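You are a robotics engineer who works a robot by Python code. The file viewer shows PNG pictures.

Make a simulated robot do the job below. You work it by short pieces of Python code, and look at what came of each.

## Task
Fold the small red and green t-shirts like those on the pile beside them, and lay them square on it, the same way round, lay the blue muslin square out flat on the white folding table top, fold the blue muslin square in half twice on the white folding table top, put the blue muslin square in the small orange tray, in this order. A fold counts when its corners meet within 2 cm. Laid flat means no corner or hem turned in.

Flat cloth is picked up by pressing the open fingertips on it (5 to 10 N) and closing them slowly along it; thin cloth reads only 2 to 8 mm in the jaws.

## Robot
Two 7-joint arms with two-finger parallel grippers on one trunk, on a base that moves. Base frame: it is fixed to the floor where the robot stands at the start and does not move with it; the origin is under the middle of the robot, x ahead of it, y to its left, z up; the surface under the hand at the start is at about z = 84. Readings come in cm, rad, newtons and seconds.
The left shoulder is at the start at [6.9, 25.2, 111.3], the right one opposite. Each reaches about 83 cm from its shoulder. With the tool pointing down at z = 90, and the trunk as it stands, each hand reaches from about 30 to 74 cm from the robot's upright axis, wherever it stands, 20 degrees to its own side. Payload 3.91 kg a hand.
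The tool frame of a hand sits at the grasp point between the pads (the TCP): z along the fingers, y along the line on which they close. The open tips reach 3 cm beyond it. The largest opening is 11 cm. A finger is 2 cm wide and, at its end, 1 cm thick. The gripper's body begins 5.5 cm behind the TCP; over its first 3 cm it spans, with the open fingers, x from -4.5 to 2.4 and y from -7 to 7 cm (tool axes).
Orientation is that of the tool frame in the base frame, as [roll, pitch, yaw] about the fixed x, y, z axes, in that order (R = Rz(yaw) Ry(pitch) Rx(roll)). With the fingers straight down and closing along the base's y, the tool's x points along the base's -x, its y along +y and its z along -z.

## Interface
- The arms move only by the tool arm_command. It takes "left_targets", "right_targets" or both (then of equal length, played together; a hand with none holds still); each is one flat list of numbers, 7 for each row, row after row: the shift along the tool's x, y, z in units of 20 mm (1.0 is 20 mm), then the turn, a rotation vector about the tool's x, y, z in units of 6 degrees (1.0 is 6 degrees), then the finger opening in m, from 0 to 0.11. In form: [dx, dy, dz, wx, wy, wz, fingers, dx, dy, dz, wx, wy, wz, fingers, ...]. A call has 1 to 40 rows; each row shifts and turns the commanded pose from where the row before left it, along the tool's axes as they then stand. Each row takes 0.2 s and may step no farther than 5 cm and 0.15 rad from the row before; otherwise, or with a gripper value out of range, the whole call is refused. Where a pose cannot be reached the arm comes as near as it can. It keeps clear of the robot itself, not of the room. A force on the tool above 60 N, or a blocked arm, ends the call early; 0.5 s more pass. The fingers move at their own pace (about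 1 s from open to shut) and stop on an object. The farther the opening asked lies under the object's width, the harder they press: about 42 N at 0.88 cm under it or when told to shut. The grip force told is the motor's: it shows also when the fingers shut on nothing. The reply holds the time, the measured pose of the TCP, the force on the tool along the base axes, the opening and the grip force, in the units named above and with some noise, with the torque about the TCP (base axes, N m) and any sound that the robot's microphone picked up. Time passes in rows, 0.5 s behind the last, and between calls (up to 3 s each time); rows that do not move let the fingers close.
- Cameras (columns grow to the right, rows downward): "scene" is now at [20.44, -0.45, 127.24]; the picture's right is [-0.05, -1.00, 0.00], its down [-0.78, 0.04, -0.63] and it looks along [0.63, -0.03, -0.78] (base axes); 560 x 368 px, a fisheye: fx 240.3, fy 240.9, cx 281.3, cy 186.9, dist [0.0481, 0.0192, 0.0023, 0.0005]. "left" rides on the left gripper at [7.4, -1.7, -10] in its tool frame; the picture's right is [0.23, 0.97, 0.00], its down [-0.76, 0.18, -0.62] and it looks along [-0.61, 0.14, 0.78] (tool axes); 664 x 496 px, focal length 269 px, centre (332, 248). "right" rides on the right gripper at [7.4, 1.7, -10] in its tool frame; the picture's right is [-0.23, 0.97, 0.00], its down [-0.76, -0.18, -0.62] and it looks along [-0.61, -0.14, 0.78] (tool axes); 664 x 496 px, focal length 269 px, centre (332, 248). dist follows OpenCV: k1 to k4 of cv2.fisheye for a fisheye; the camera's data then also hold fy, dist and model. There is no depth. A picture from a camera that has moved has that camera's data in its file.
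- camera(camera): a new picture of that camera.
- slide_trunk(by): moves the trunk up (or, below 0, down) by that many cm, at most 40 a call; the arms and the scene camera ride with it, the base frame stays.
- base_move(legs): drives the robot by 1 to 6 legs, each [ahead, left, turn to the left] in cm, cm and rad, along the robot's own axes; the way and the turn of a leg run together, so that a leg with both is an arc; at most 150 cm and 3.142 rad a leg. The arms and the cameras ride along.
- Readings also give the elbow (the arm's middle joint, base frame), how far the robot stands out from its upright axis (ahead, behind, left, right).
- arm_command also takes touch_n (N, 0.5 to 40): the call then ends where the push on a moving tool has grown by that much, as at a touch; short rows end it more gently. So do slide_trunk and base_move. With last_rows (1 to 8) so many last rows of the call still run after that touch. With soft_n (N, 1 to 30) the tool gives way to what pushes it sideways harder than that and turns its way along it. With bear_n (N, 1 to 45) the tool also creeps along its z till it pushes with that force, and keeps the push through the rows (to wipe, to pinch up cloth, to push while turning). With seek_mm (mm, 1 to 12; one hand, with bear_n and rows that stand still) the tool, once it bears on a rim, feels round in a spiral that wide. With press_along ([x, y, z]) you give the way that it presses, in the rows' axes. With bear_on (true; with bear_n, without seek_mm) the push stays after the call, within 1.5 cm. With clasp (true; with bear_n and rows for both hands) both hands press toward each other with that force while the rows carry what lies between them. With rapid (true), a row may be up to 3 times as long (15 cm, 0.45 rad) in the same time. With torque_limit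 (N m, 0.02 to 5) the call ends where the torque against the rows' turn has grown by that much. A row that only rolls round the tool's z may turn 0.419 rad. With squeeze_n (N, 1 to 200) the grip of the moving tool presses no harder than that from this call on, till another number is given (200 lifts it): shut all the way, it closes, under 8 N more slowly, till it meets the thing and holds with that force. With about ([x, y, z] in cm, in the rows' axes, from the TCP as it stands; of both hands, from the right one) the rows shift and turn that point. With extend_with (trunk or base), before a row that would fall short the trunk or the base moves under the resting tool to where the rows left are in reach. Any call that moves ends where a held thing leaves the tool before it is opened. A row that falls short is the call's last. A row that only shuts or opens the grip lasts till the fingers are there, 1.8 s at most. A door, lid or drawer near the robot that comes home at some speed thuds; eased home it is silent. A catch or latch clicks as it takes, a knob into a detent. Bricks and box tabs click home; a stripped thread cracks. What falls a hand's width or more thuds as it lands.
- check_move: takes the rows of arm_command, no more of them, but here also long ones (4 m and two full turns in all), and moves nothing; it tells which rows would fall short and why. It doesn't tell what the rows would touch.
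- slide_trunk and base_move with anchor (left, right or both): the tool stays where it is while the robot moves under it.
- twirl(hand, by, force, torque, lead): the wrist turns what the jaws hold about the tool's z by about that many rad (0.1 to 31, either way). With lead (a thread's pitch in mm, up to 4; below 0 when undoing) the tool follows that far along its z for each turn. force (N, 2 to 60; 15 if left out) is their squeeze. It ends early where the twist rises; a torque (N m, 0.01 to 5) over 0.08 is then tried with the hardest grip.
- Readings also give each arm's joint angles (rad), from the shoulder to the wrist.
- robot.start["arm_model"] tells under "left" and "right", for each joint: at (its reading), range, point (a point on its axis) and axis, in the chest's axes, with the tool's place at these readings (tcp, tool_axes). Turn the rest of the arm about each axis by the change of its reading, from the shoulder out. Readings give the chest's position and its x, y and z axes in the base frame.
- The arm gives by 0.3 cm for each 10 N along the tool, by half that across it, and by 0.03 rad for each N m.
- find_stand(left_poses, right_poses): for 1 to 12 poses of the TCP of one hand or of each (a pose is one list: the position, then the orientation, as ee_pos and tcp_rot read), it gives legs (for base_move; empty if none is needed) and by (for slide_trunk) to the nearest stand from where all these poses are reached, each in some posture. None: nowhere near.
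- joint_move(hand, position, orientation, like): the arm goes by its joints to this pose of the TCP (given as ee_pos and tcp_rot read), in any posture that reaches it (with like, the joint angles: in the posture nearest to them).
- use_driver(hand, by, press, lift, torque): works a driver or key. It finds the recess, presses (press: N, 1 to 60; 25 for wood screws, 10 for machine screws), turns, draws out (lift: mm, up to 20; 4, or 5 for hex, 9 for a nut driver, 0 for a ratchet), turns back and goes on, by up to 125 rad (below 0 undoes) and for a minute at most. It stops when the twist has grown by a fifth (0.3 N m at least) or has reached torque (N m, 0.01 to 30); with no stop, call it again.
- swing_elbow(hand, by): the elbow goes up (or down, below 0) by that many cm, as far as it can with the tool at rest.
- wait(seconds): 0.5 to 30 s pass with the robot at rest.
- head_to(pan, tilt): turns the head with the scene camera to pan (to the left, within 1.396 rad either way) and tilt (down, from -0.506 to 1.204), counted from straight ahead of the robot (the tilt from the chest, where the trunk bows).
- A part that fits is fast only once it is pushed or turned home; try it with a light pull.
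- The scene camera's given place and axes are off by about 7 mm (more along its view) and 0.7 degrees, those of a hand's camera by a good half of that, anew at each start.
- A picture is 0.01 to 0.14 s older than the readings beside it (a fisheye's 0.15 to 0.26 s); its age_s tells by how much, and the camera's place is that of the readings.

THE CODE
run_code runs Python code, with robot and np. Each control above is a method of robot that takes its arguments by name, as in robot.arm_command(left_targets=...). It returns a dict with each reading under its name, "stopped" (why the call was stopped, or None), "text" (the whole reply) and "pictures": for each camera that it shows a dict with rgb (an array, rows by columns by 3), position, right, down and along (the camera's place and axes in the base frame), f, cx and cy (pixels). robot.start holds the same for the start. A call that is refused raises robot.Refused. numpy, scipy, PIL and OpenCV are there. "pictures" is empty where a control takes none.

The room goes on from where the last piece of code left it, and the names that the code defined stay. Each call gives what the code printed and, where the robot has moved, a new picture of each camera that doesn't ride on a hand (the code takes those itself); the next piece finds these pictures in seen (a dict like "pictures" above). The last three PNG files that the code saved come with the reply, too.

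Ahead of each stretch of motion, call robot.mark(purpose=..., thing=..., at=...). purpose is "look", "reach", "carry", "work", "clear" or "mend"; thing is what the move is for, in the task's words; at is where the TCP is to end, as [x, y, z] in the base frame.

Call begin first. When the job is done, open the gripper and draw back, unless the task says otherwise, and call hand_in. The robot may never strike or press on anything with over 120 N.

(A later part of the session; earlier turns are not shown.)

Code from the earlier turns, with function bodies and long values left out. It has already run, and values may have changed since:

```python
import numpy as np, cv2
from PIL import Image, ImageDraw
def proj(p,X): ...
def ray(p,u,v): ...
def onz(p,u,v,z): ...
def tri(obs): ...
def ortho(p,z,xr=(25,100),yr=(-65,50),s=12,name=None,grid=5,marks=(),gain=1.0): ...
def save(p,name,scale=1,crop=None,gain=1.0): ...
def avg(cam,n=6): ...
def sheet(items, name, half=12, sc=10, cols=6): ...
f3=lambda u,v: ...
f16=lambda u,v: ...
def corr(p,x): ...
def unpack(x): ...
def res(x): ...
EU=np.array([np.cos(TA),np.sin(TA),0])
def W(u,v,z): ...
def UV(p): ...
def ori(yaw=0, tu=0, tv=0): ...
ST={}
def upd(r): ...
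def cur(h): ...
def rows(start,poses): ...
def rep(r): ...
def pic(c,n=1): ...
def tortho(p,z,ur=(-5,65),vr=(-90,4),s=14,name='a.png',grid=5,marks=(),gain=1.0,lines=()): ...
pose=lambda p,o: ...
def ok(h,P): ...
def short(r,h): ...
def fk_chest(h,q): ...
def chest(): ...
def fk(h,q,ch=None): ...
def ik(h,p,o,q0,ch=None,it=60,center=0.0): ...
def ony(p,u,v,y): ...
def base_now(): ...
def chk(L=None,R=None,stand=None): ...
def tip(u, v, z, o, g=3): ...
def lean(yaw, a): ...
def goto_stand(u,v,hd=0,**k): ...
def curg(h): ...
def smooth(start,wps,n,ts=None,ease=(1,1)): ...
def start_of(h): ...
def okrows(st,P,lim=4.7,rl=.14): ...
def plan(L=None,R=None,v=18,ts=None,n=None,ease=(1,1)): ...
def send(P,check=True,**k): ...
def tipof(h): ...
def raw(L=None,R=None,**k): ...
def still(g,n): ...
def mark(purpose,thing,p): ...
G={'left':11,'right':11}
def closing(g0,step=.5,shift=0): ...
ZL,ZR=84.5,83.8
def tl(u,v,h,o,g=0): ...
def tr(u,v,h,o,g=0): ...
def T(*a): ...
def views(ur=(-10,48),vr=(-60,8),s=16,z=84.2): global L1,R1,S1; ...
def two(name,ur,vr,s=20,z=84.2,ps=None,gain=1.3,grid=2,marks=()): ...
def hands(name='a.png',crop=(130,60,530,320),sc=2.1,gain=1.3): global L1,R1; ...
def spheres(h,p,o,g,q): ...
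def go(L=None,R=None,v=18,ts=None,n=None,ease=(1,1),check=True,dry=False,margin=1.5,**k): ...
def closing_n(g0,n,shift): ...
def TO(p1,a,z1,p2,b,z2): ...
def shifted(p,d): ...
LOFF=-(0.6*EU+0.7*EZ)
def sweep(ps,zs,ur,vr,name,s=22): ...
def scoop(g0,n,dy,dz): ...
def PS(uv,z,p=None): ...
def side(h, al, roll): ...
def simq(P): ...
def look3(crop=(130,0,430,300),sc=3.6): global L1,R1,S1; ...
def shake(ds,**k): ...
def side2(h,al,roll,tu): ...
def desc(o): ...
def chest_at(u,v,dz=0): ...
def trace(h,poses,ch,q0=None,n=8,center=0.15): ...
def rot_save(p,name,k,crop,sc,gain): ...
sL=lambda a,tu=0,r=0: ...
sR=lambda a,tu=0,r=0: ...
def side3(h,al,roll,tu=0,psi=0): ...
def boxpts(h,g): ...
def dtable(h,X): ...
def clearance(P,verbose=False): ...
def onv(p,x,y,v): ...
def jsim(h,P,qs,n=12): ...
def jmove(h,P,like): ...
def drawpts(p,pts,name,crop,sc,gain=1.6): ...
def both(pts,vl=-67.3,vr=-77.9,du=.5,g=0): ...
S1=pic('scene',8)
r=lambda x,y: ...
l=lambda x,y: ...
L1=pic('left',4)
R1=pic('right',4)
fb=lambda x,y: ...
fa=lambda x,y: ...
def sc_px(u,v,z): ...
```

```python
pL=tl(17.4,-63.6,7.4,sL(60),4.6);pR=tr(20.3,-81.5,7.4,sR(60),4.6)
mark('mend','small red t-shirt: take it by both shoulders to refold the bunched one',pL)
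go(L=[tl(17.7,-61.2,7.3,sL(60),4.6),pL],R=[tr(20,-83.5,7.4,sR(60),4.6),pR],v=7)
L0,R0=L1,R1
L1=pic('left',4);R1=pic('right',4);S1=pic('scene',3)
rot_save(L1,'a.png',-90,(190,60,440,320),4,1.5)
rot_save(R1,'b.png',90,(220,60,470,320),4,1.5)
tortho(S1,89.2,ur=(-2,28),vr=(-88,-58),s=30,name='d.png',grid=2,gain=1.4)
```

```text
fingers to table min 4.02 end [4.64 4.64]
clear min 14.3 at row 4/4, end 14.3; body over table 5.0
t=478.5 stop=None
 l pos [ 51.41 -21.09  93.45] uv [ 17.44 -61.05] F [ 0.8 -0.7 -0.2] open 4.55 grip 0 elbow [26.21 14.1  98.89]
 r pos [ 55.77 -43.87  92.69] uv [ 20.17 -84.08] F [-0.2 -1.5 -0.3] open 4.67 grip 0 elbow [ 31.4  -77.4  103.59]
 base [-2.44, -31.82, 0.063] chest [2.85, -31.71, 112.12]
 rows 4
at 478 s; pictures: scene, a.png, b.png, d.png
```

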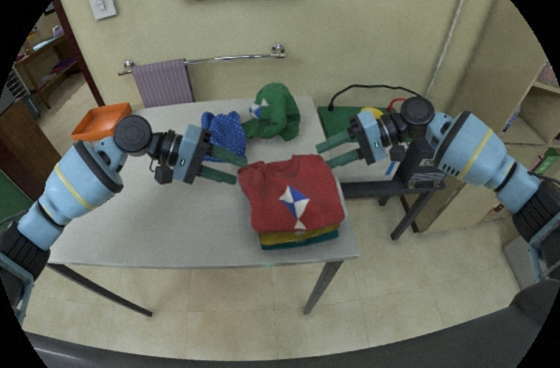

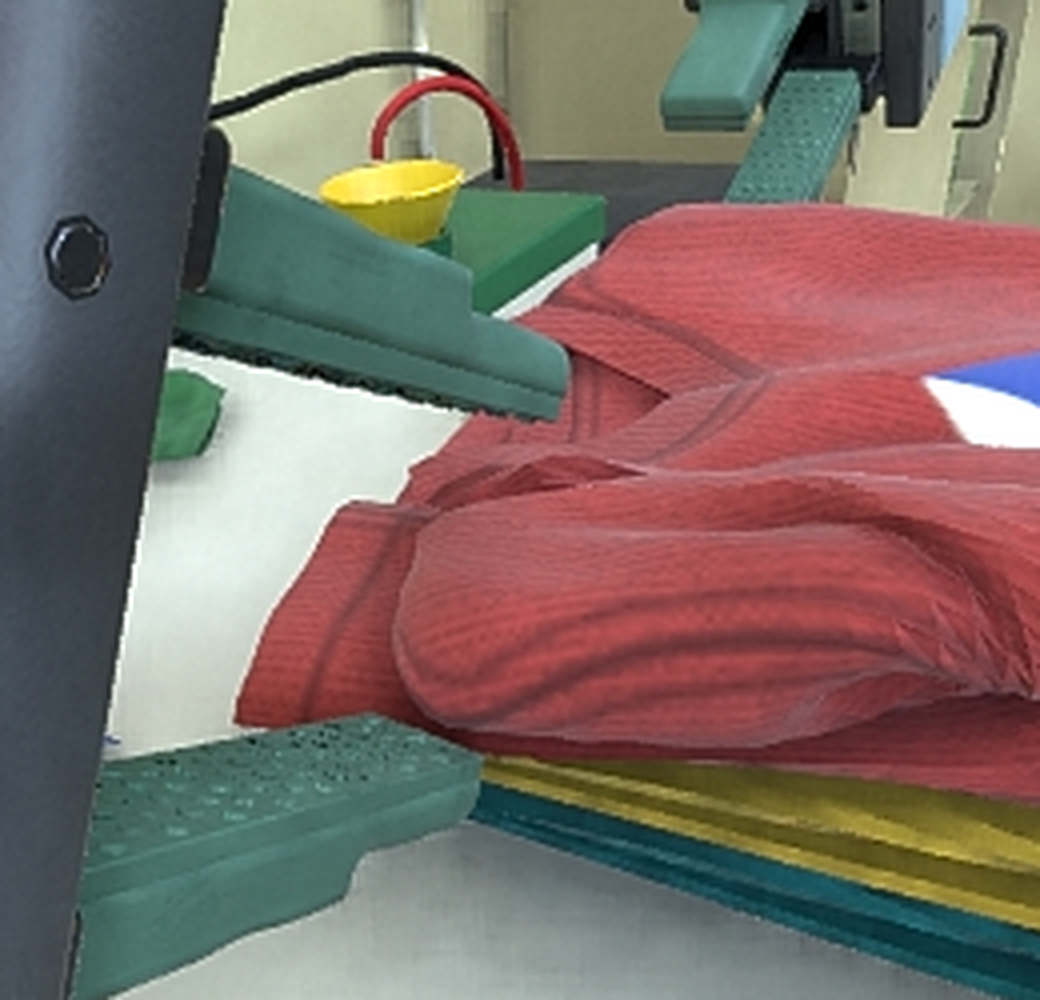

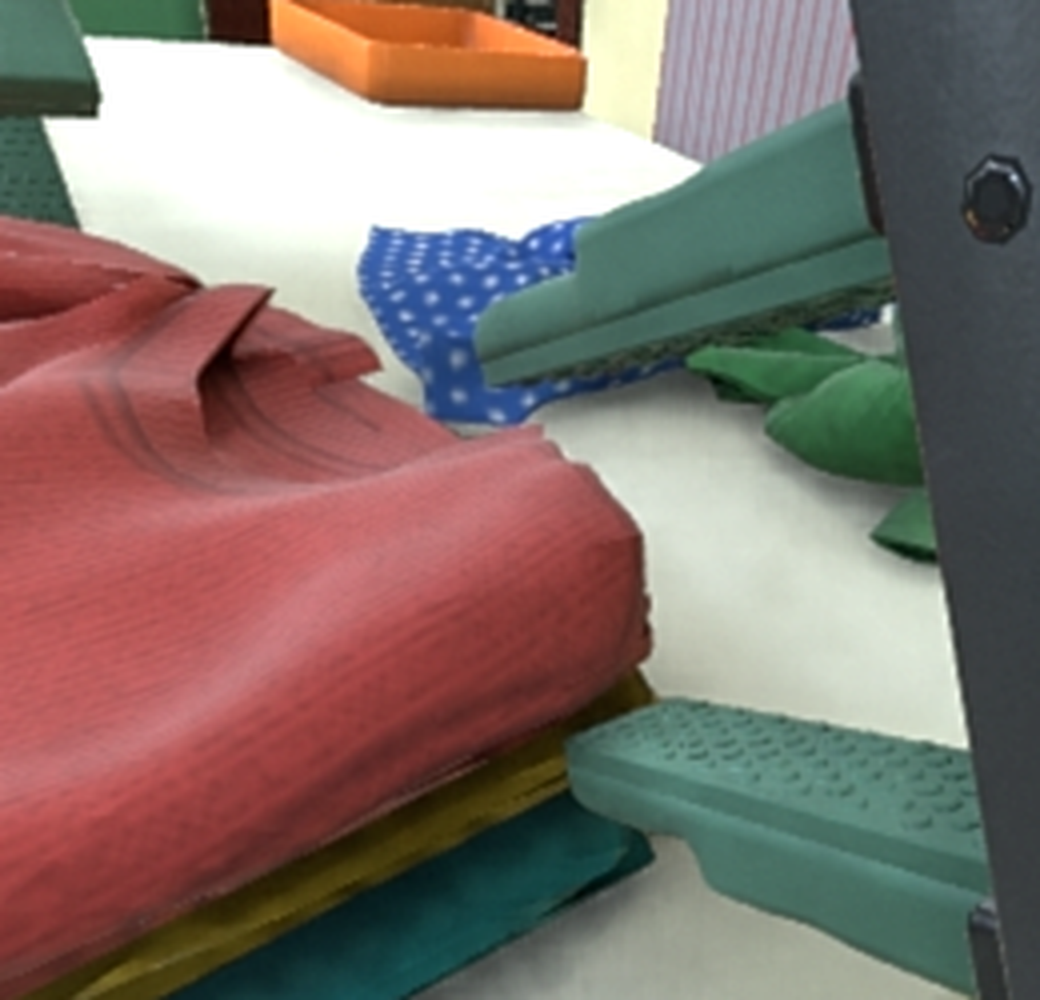

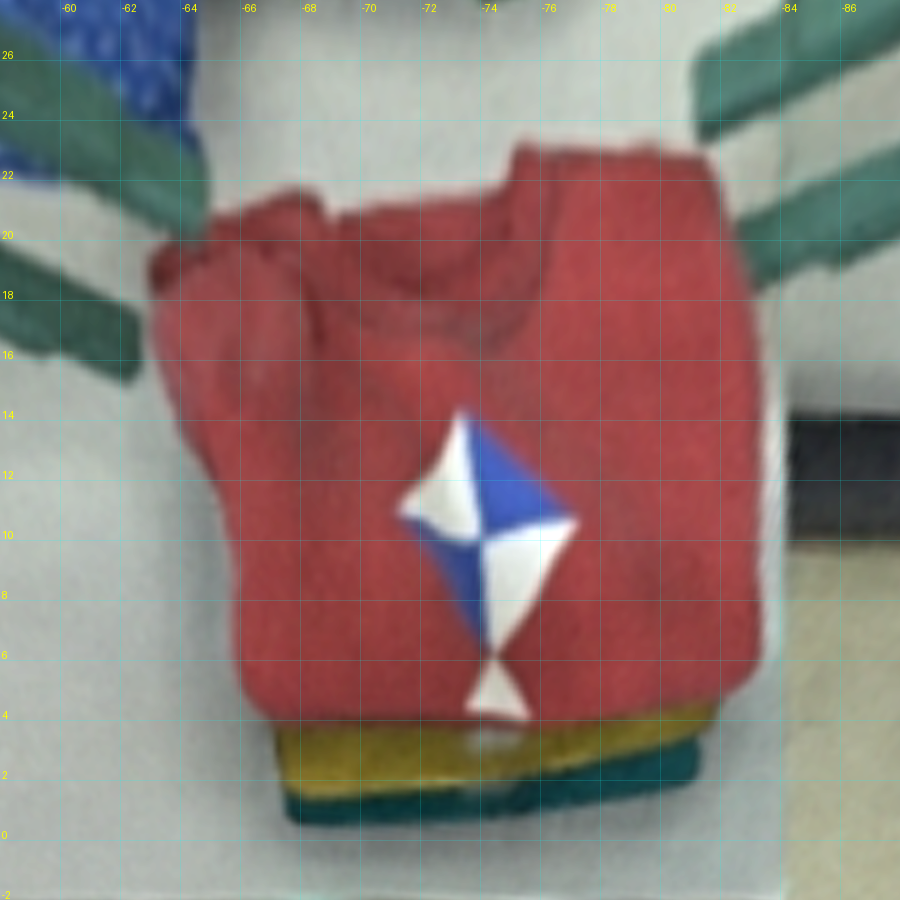

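```python
gb=lambda x,y:(220+(1000-y)/4,60+x/4); ga=lambda x,y:(190+y/4,60+(1040-x)/4)
for nm,a,b in(('hem end',(710,515),(650,655)),('roll corner',(695,420),(640,535)),('teal',(720,690),(653,855)),('slit end',(608,551),(482,757)),('top',(635,352),(540,428)),('HSP',(422,248),(273,290))):
    print(nm,T((R0,*fb(*a)),(R1,*gb(*b))))
for nm,a,b in(('hem corner',(233,580),(235,720)),('bunch low',(445,556),(475,728)),('bunch far',(380,480),(395,635)),('b2',(745,545),(775,725)),('dark',(790,345),(850,520))):
    print(nm,T((L0,*fa(*a)),(L1,*ga(*b))))
print(tipof('left'),tipof('right'))
```

```text
hem end (array([ 21.48, -81.01,  88.94]), array([0.03, 0.03]))
roll corner (array([ 21.32, -80.56,  90.94]), array([0.02, 0.02]))
teal (array([ 22.05, -81.1 ,  84.09]), array([0.02, 0.02]))
slit end (array([ 17.84, -83.11,  90.27]), array([0.41, 0.41]))
top (array([ 22.61, -75.47,  90.18]), array([0.02, 0.02]))
HSP (array([ 19.54, -70.26,  91.29]), array([0.06, 0.06]))
hem corner (array([ 21.63, -62.56,  88.22]), array([0.02, 0.02]))
bunch low (array([ 17.26, -63.36,  89.41]), array([0.1, 0.1]))
bunch far (array([ 18.5 , -63.3 ,  90.73]), array([0.09, 0.09]))
b2 (array([ 13.08, -64.23,  90.38]), array([0.2, 0.2]))
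dark (array([ 12.9 , -64.89,  93.23]), array([0.03, 0.03]))
[ 17.44 -63.64  91.94] [ 20.17 -81.49  91.19]
at 478 s; pictures: none, as the robot has not moved
```

```python
pL=tl(17.0,-65.1,5.8,sL(60),0);pR=tr(20.2,-80.2,6.3,sR(60),0)
mark('mend','small red t-shirt: clamp both shoulders',pL)
go(L=[tl(17.1,-65.9,7.35,sL(60),4.6),tl(17.05,-65.7,6.7,sL(60),2.6),tl(17.0,-65.3,6.0,sL(60),.8),pL,pL],
   R=[tr(20.2,-79.5,7.85,sR(60),4.6),tr(20.2,-79.7,7.2,sR(60),2.6),tr(20.2,-80,6.5,sR(60),.8),pR,pR],ts=[.8,1.4,2,2.3,2.8])
L1=pic('left',4);R1=pic('right',4);S1=pic('scene',3)
rot_save(L1,'a.png',-90,(190,60,440,320),4,1.5)
rot_save(R1,'b.png',90,(220,60,470,320),4,1.5)
tortho(S1,89.2,ur=(-2,28),vr=(-88,-58),s=30,name='d.png',grid=2,gain=1.4)
```

```text
fingers to table min 4.60 end [5.03 5.53]
clear min 10.1 at row 1/3, end 13.8; body over table 4.1
t=479.5 stop=None
 l pos [ 51.08 -22.53  91.71] uv [ 17.01 -62.46] F [ 1.  -1.   0.2] open 0.35 grip 42 elbow [26.41 13.61 98.21]
 r pos [ 55.79 -42.58  91.63] uv [ 20.28 -82.8 ] F [-0.2 -1.  -0.1] open 0.38 grip 42 elbow [ 31.79 -76.72 102.91]
 base [-2.44, -31.82, 0.063] chest [2.87, -31.74, 112.05]
 rows 3
at 480 s; pictures: scene, a.png, b.png, d.png
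```

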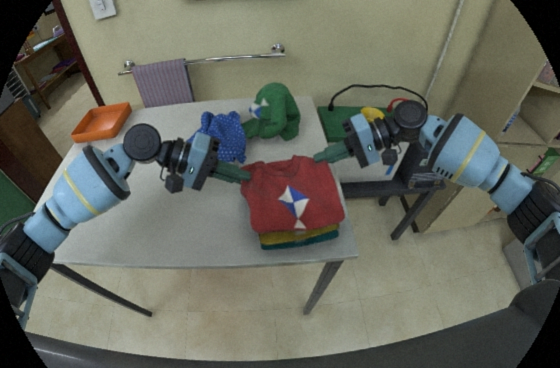

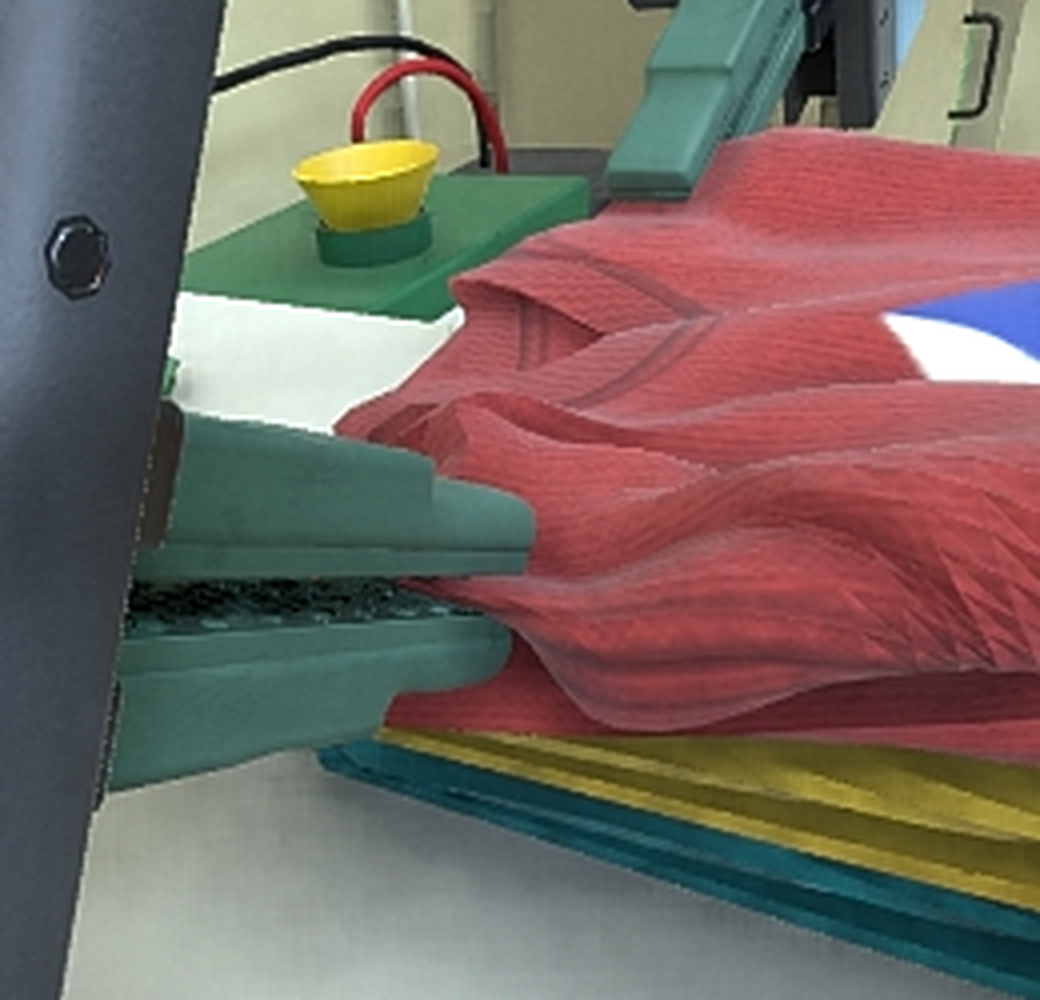

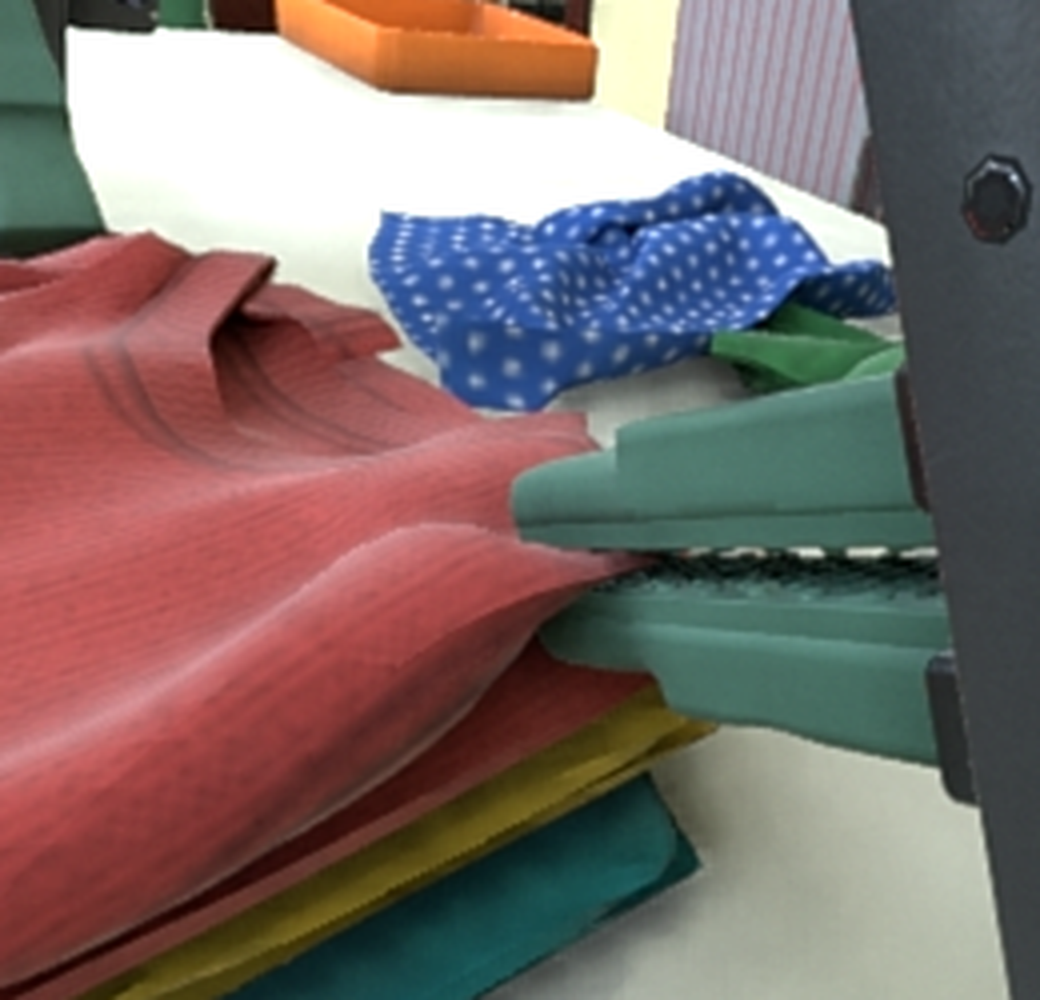

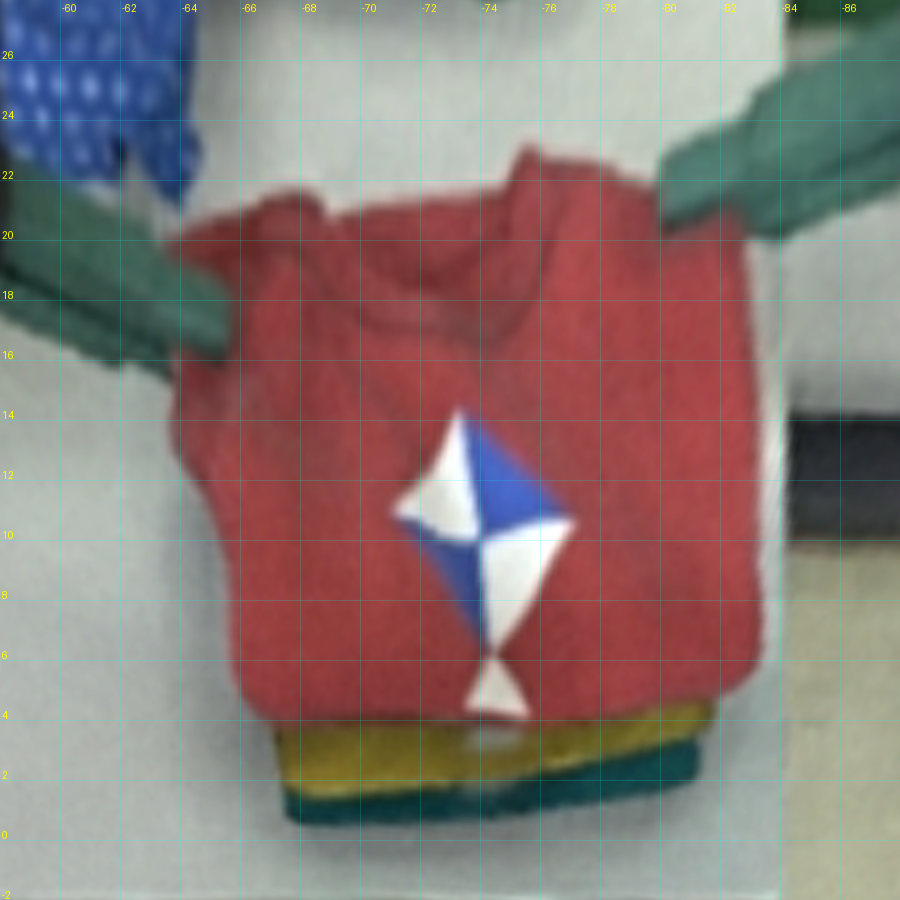

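```python
def two_h(pts,du=.5):
    # (u,h,lean,roll,vl,vr,dul,dhl)
    return dict(L=[tl(u+du+a_,vl,h+b_,sL(a,0,r),0) for u,h,a,r,vl,vr,a_,b_ in pts],R=[tr(u,vr,h,sR(a,0,r),0) for u,h,a,r,vl,vr,a_,b_ in pts])
pts=[(19,10.5,66,-15,-65.0,-80.3,-3.5,-.8),(15.5,16.5,74,-42,-64.9,-80.7,-2.8,-1.4),(11.5,22,80,-72,-64.8,-81,-1.5,-1.8),(12,28,84,-86,-64.6,-81,-.8,-2),(15,36,86,-90,-64.2,-80.8,0,-2),(16,44.5,88,-90,-63.8,-80.6,0,-2)]
k=two_h(pts)
go(**k,v=13,dry=True)
print(desc(sL(88,0,-90)),desc(sR(88,0,-90)))
```

```text
fingers to table min 5.50 end [41.6 43.6]
clear min 13.9 at row 1/23, end 16.3; body over table 4.4
  every row is in reach
x[-0.    0.03 -1.  ] y[ 1.  0. -0.] z[ 0.   -1.   -0.03] x[-0.   -0.03 -1.  ] y[-1. -0.  0.] z[-0.    1.   -0.03]
at 480 s; pictures: scene
```

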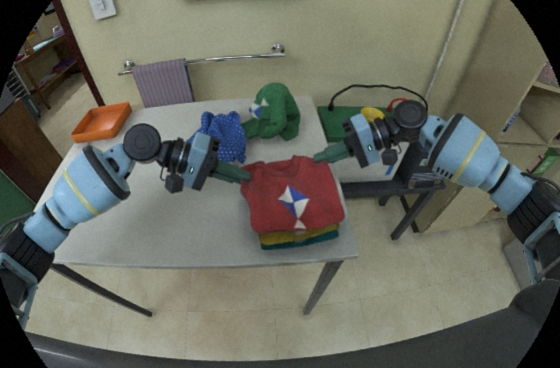

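```python
mark('mend','small red t-shirt: lift it off the pile to refold',k['L'][-1])
go(**k,v=13)
L1=pic('left',2);R1=pic('right',2);S1=pic('scene',3)
save(S1,'s.png',2)
Image.fromarray(np.hstack([L1['rgb'],R1['rgb']])).resize((1660,620),Image.LANCZOS).save('a.png')
```

```text
fingers to table min 5.50 end [41.6 43.6]
clear min 13.9 at row 1/23, end 16.3; body over table 4.4
t=484.7 stop=None
 l pos [ 50.39 -20.86 127.17] uv [ 16.44 -60.75] F [ 0.6 -1.3 -0.4] open 0.35 grip 42 elbow [ 31.31  10.31 105.68]
 r pos [ 51.52 -43.52 128.45] uv [ 15.96 -83.43] F [-0.1 -1.1 -0.8] open 0.38 grip 41 elbow [ 33.28 -76.31 109.59]
 base [-2.44, -31.82, 0.063] chest [2.86, -31.75, 112.17]
 rows 23
at 485 s; pictures: scene, s.png, a.png
```

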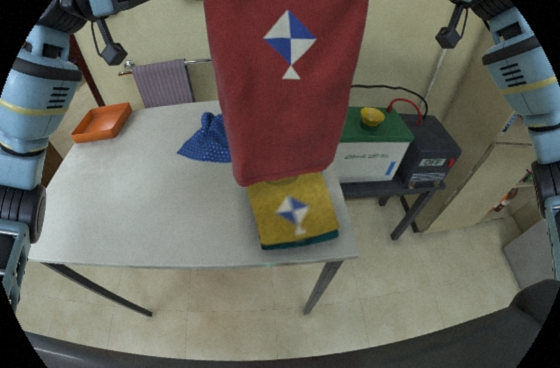

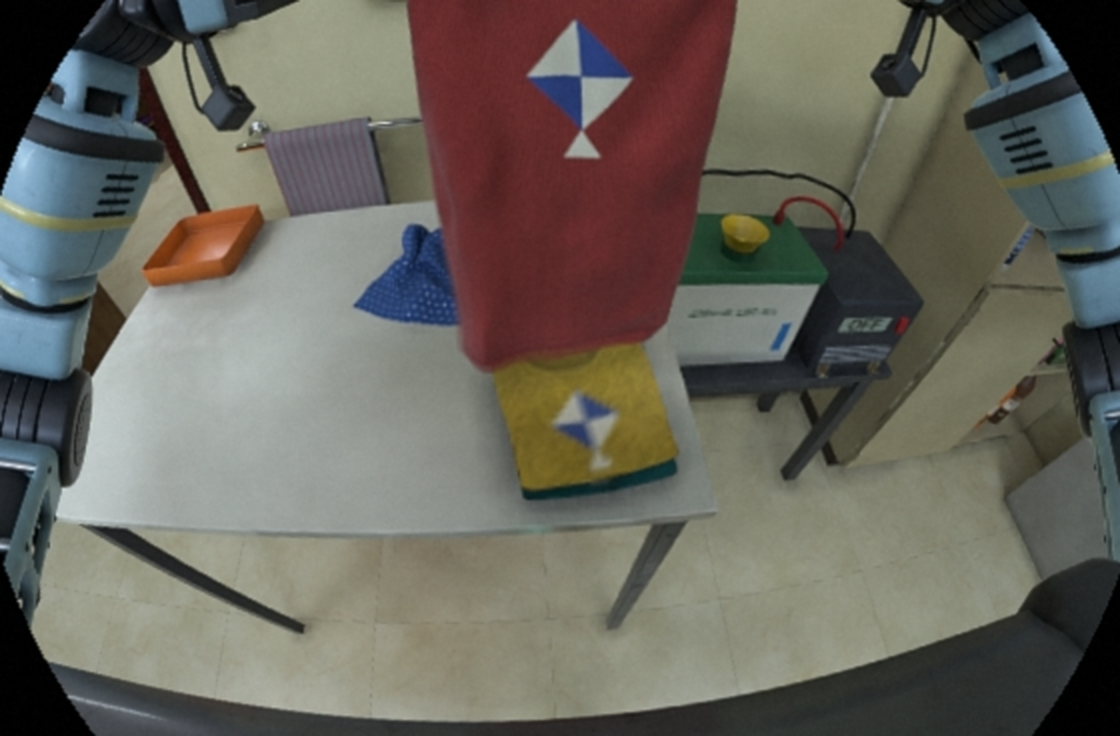

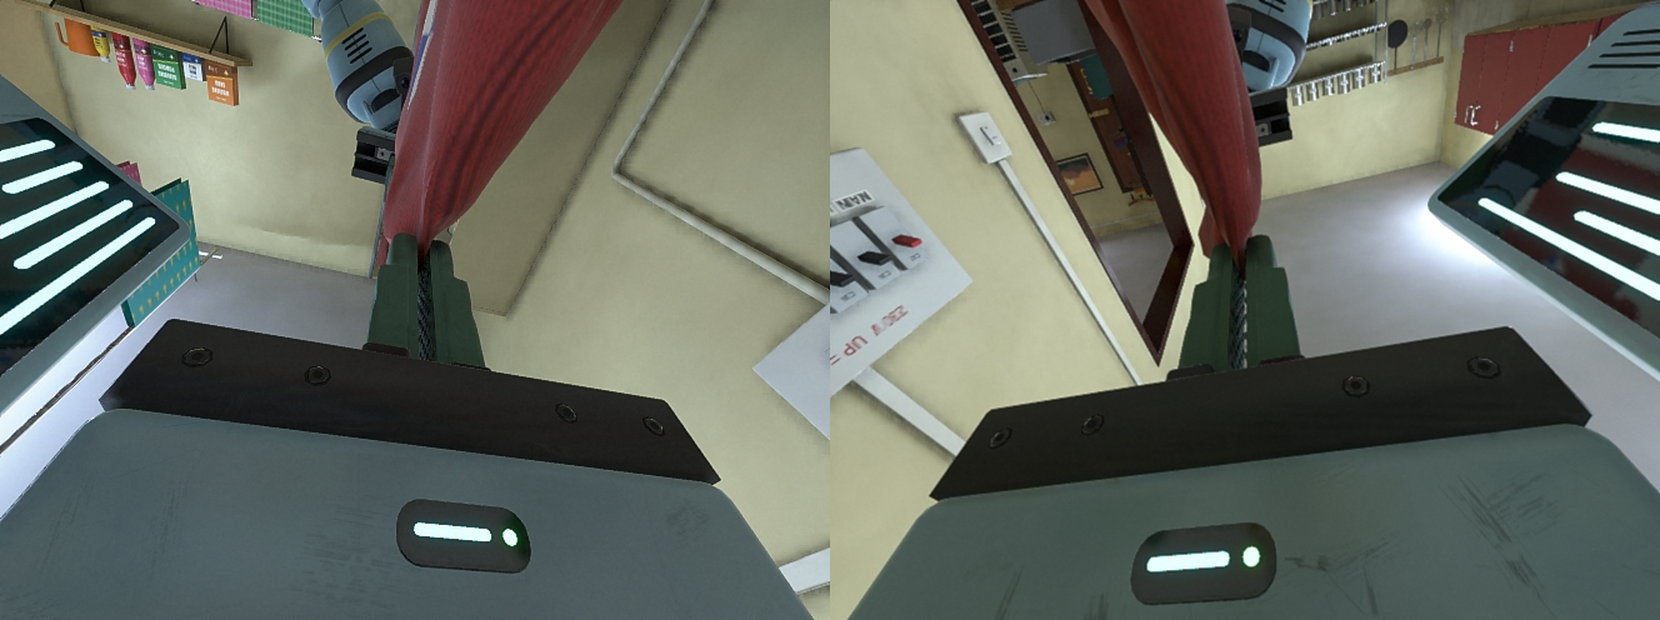

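```python
robot.mark(purpose='mend',thing='small red t-shirt: carry it to the free table top',at=[float(x) for x in W(23,-36,128)])
goto_stand(-30,-33)
S1=pic('scene',3);save(S1,'s.png',2)
print(tipof('left'),tipof('right'))
```

```text
t=489.1 stop=None
 l pos [ 54.45  14.93 127.14] uv [ 23.03 -25.34] F [ 0.7 -1.4 -0.6] open 0.35 grip 42 elbow [ 35.09  45.98 105.68]
 r pos [ 55.87  -7.71 128.43] uv [ 22.84 -48.02] F [-0.2 -1.2 -0.7] open 0.38 grip 42 elbow [ 37.98 -40.58 109.62]
 base [2.26, 3.44, 0.074] chest [7.03, 3.6, 112.18]
stand [-29.84 -33.1 ] 0.1698876839680912
[ 23.06 -28.34 127.04] [ 22.81 -45.02 128.33]
at 489 s; pictures: scene, s.png
```

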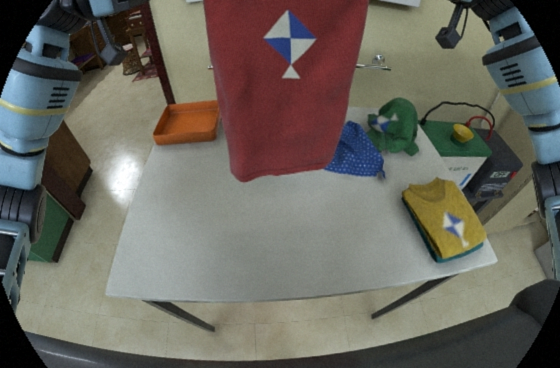

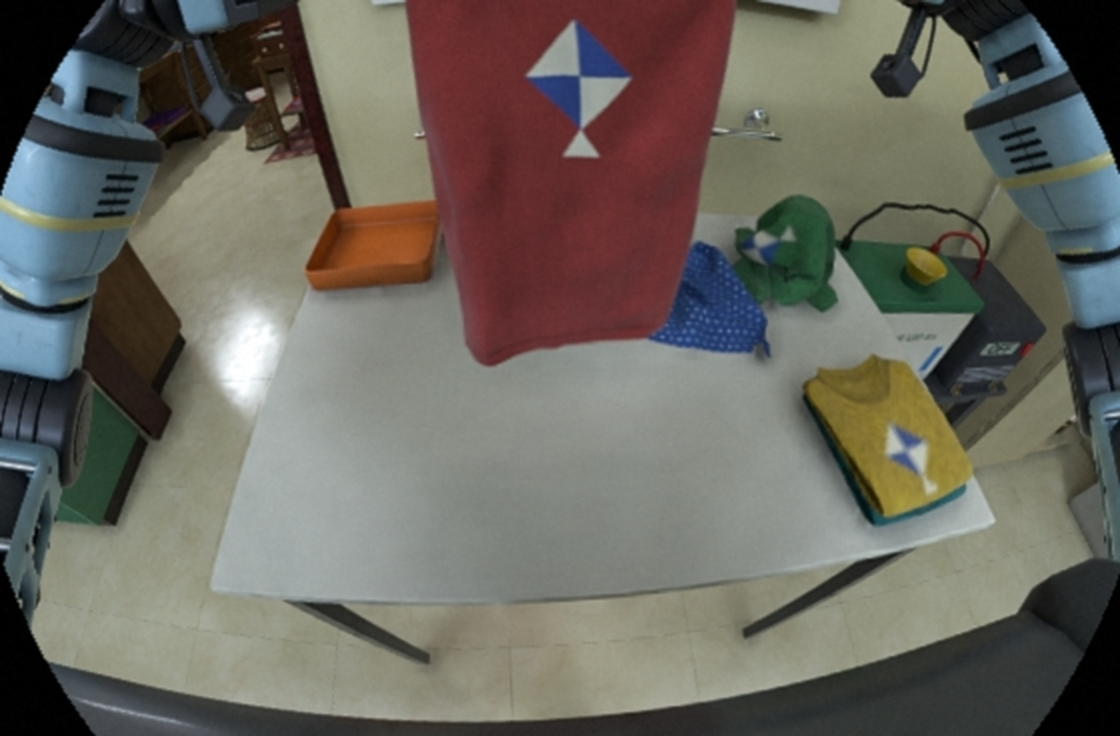

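```python
def onu(p,x,y,u):
    d=ray(p,x,y);o=np.asarray(p['position']);t=(u-UV(o)[0])/(d@EU);X=o+d*t;return np.round(np.r_[UV(X),X[2]-83.7],2)
for q in((245,182),(280,173),(325,169),(290,79),(288,10)):
    print(q,[onu(S1,*q,u) for u in(21,22.5,24)])
def two3(pts):
    return dict(L=[tl(u+.5+a_,vl,h+b_,side3('left',a,r,0,ps),0) for u,h,a,r,vl,vr,a_,b_,ps in pts],R=[tr(u,vr,h,side3('right',a,r,0,ps),0) for u,h,a,r,vl,vr,a_,b_,ps in pts])
pts=[(31,43,86,-90,-24,-40.8,0,-2,8),(38.5,39.5,84,-90,-20.8,-37.6,0,-2,14),(37.5,35,84,-95,-20.5,-37.3,0,-2,14),(30,27,82,-108,-20.4,-37.2,.6,-1.9,10),(20,17,76,-128,-20.4,-37.2,1.2,-1.5,5),(10,7.5,66,-155,-20.4,-37.2,1.8,-.6,0),(4.2,1.7,56,-178,-20.4,-37.2,2,0,0)]
k=two3(pts);go(**k,v=15,dry=True)
```

```text
(245, 182) [array([ 21.  , -29.34,   7.16]), array([ 22.5 , -29.11,   5.4 ]), array([ 24.  , -28.89,   3.64])]
(280, 173) [array([ 21.  , -36.24,   9.32]), array([ 22.5 , -36.35,   7.67]), array([ 24.  , -36.46,   6.01])]
(325, 169) [array([ 21.  , -44.91,   9.95]), array([ 22.5 , -45.44,   8.32]), array([ 24.  , -45.97,   6.7 ])]
(290, 79) [array([ 21.  , -37.45,  28.42]), array([ 22.5 , -37.62,  27.7 ]), array([ 24.  , -37.79,  26.98])]
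(288, 10) [array([ 21.  , -36.93,  37.7 ]), array([ 22.5 , -37.08,  37.43]), array([ 24.  , -37.22,  37.16])]
fingers to table min 0.94 end [0.94 0.94]
clear min 15.3 at row 30/30, end 15.3; body over table 0.7
  every row is in reach
at 491 s; pictures: scene
```

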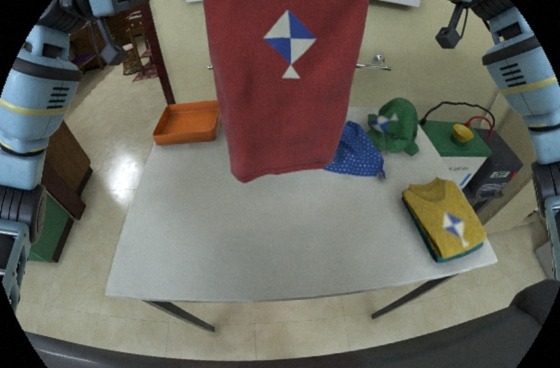

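```python
pts=[(32,43.5,86,-90,-24,-40.8,0,-2,8),(40,40,84,-90,-21,-37.8,0,-2,16),(39,35.5,84,-95,-20.7,-37.5,0,-2,16),(30.5,27,82,-108,-20.6,-37.4,.6,-1.9,11),(20,17,76,-128,-20.6,-37.4,1.2,-1.5,5),(10,7.5,66,-155,-20.6,-37.4,1.8,-.6,0),(3.8,1.9,54,-178,-20.6,-37.4,2,0,0)]
k=two3(pts)
mark('mend','small red t-shirt: lay it face down on the table',k['R'][-1])
go(**k,v=15)
views(ur=(-6,50),vr=(-60,2),s=16,z=84.4)
```

```text
fingers to table min 1.16 end [1.16 1.16]
clear min 15.2 at row 31/31, end 15.2; body over table 1.3
t=497.6 stop=None
 l pos [37.23 21.05 88.12] uv [  6.29 -18.01] F [ 0.7 -1.  -0.3] open 0.35 grip 42 elbow [13.19 55.8  92.41]
 r pos [36.3  -0.78 87.53] uv [  3.81 -39.72] F [-0.1 -0.9 -0.5] open 0.38 grip 42 elbow [ 28.23 -45.39  96.2 ]
 base [2.27, 3.47, 0.074] chest [7.08, 3.68, 112.22]
 rows 31
at 498 s; pictures: scene, d.png, a.png
```

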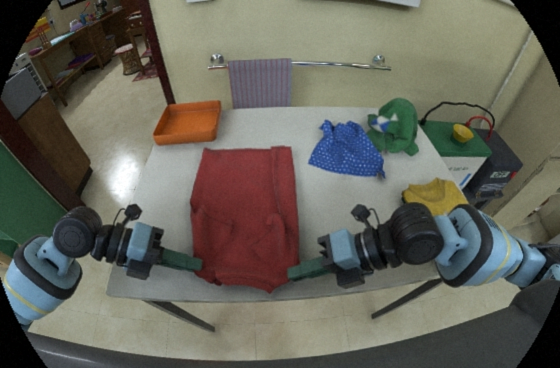

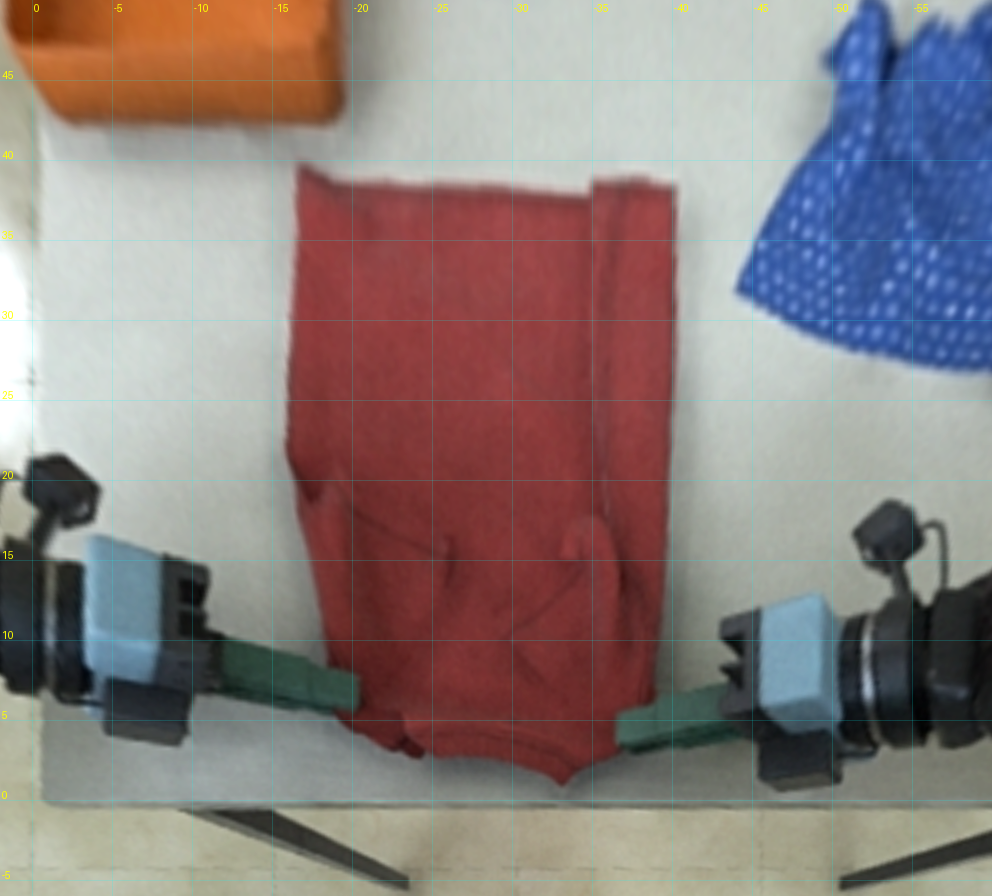

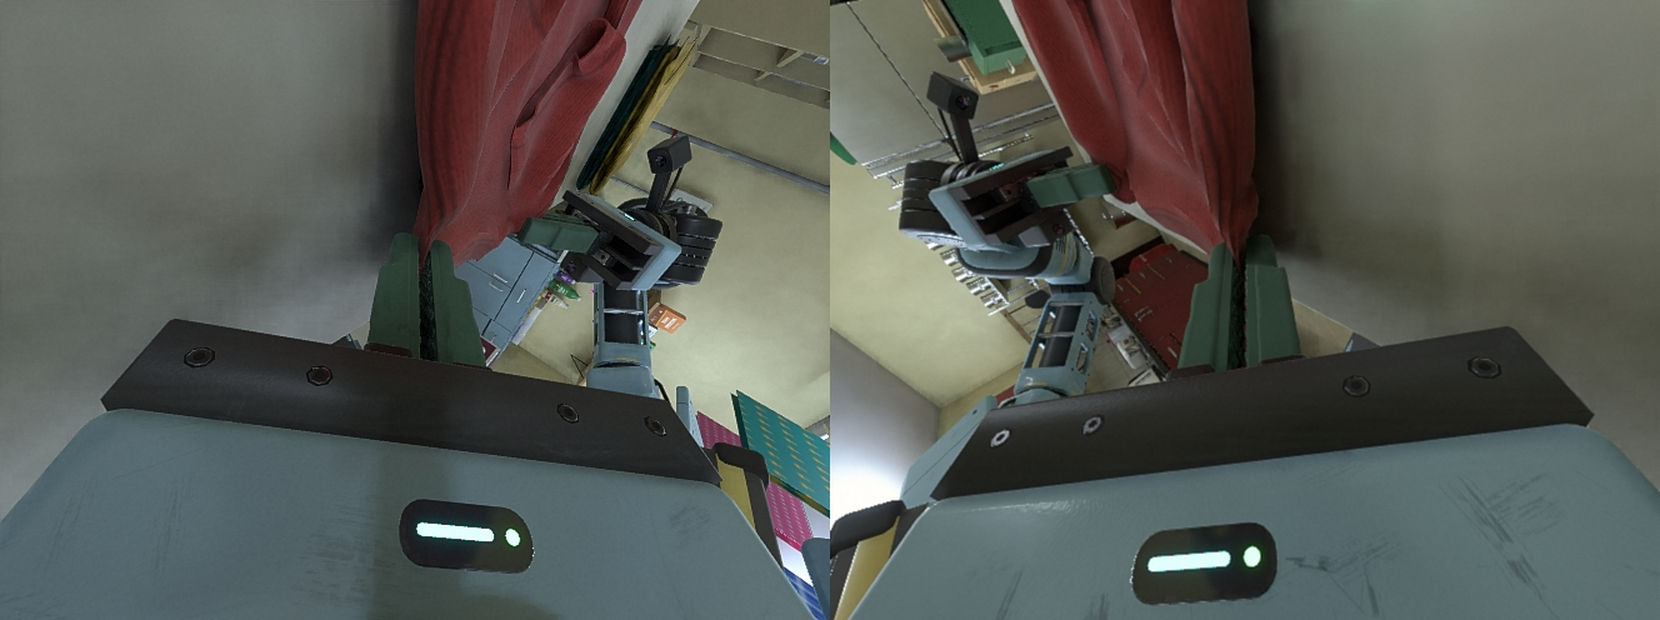

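```python
S1=pic('scene',8)
save(S1,'s.png',6,crop=(170,135,330,305),gain=1.7)
L1=pic('left',3);R1=pic('right',3)
rot_save(L1,'a.png',90,(300,0,580,260),3.6,2.0)
rot_save(R1,'b.png',-90,(100,0,380,260),3.6,2.0)
```

```text
at 498 s; pictures: s.png, a.png, b.png
```

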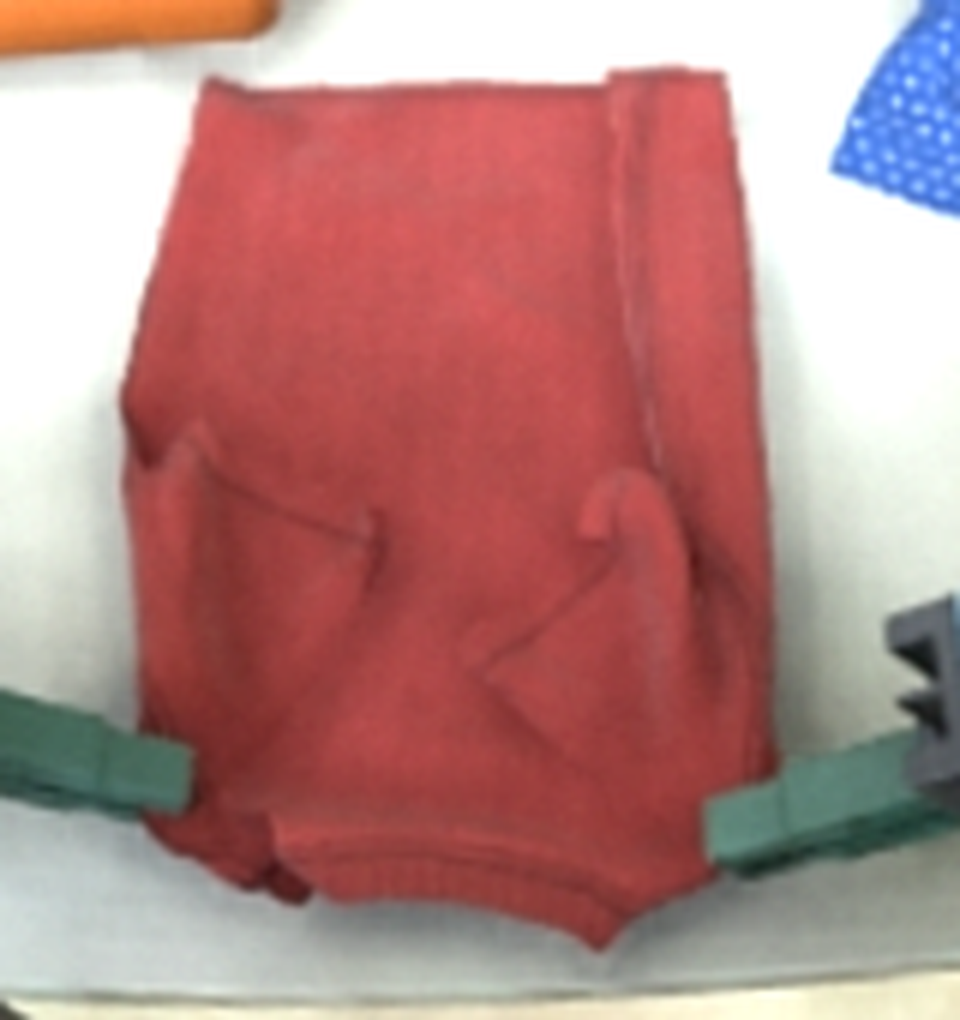

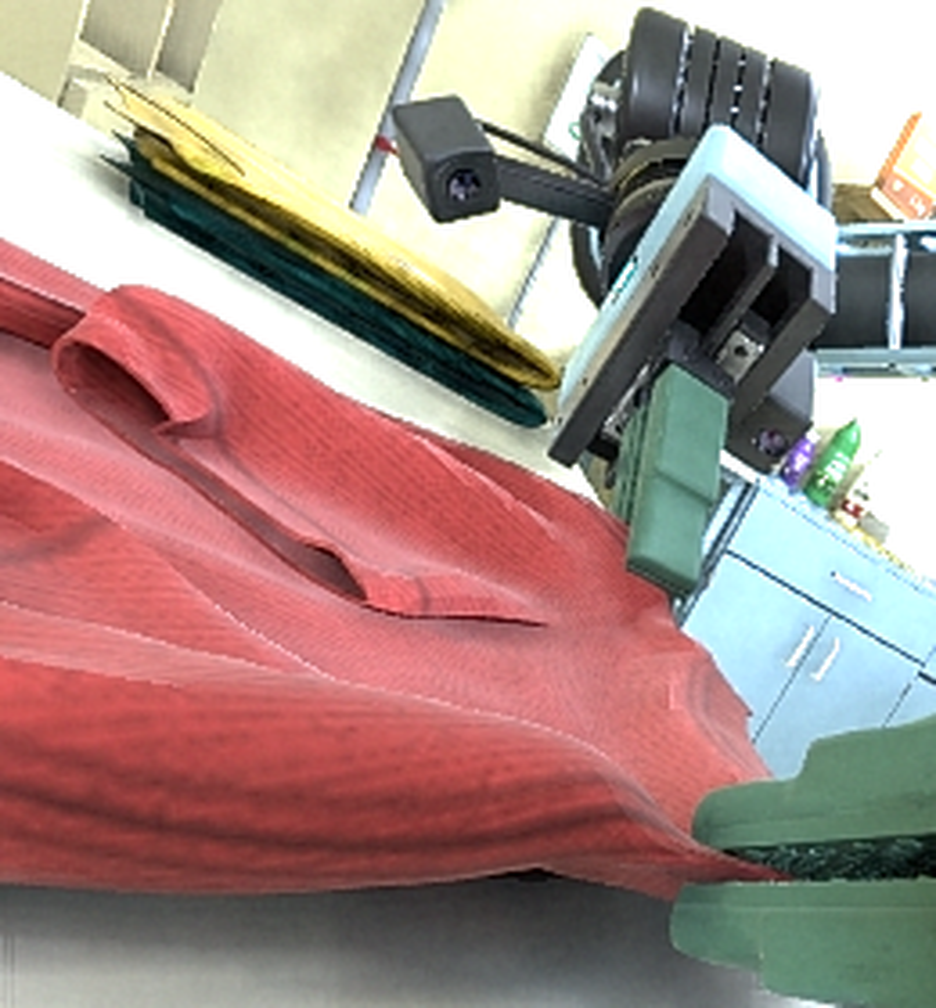

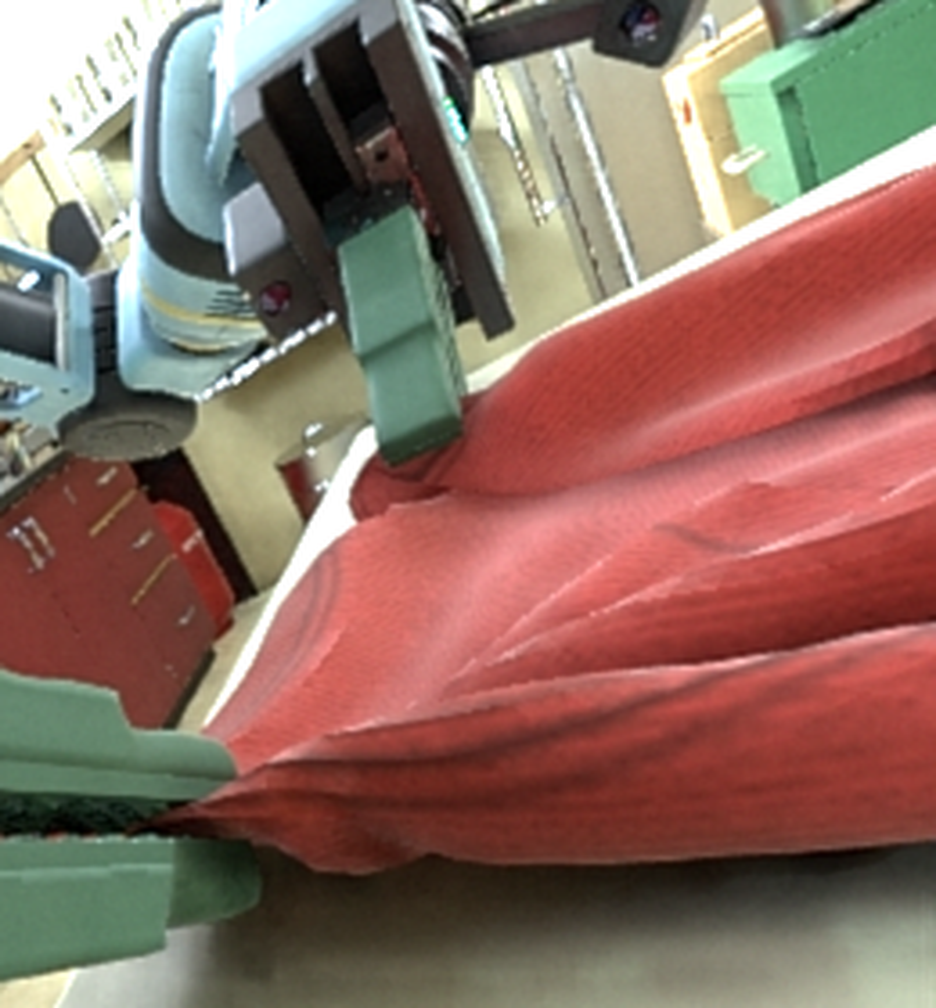

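```python
P=[tr(3.8,-36.8,2.9,sR(54,0,-178),2.6),tr(3.8,-40.5,4.0,sR(52,0,-178),3.5),tr(7,-41,8.5,sR(36,0,-178),4.5),tr(12,-35.5,9,sR(14,0,-178),5)]
mark('mend','small red t-shirt: reach for its right sleeve',P[-1])
go(R=P,ts=[.7,1.4,2.2,3.2])
R1=pic('right',3);S1=pic('scene',3);L1=pic('left',2)
rot_save(R1,'b.png',180,(100,0,600,340),2.4,1.6)
sweep((R1,S1),(85.5,87),(0,24),(-44,-20),'d.png',s=20)
```

```text
fingers to table min 1.13 end [8.25]
clear min 12.9 at row 11/11, end 12.9; body over table 1.5
t=500.4 stop=None
 l pos [37.25 21.   88.14] uv [  6.3  -18.06] F [ 0.7 -0.7 -0.3] open 0.35 grip 42 elbow [13.18 55.71 92.29]
 r pos [44.27  3.26 95.65] uv [ 12.05 -36.26] F [-0.5 -1.3  0. ] open 5.10 grip 0 elbow [ 42.29 -30.9  105.8 ]
 base [2.26, 3.47, 0.074] chest [7.08, 3.69, 112.2]
 rows 11
at 500 s; pictures: scene, b.png, d.png
```

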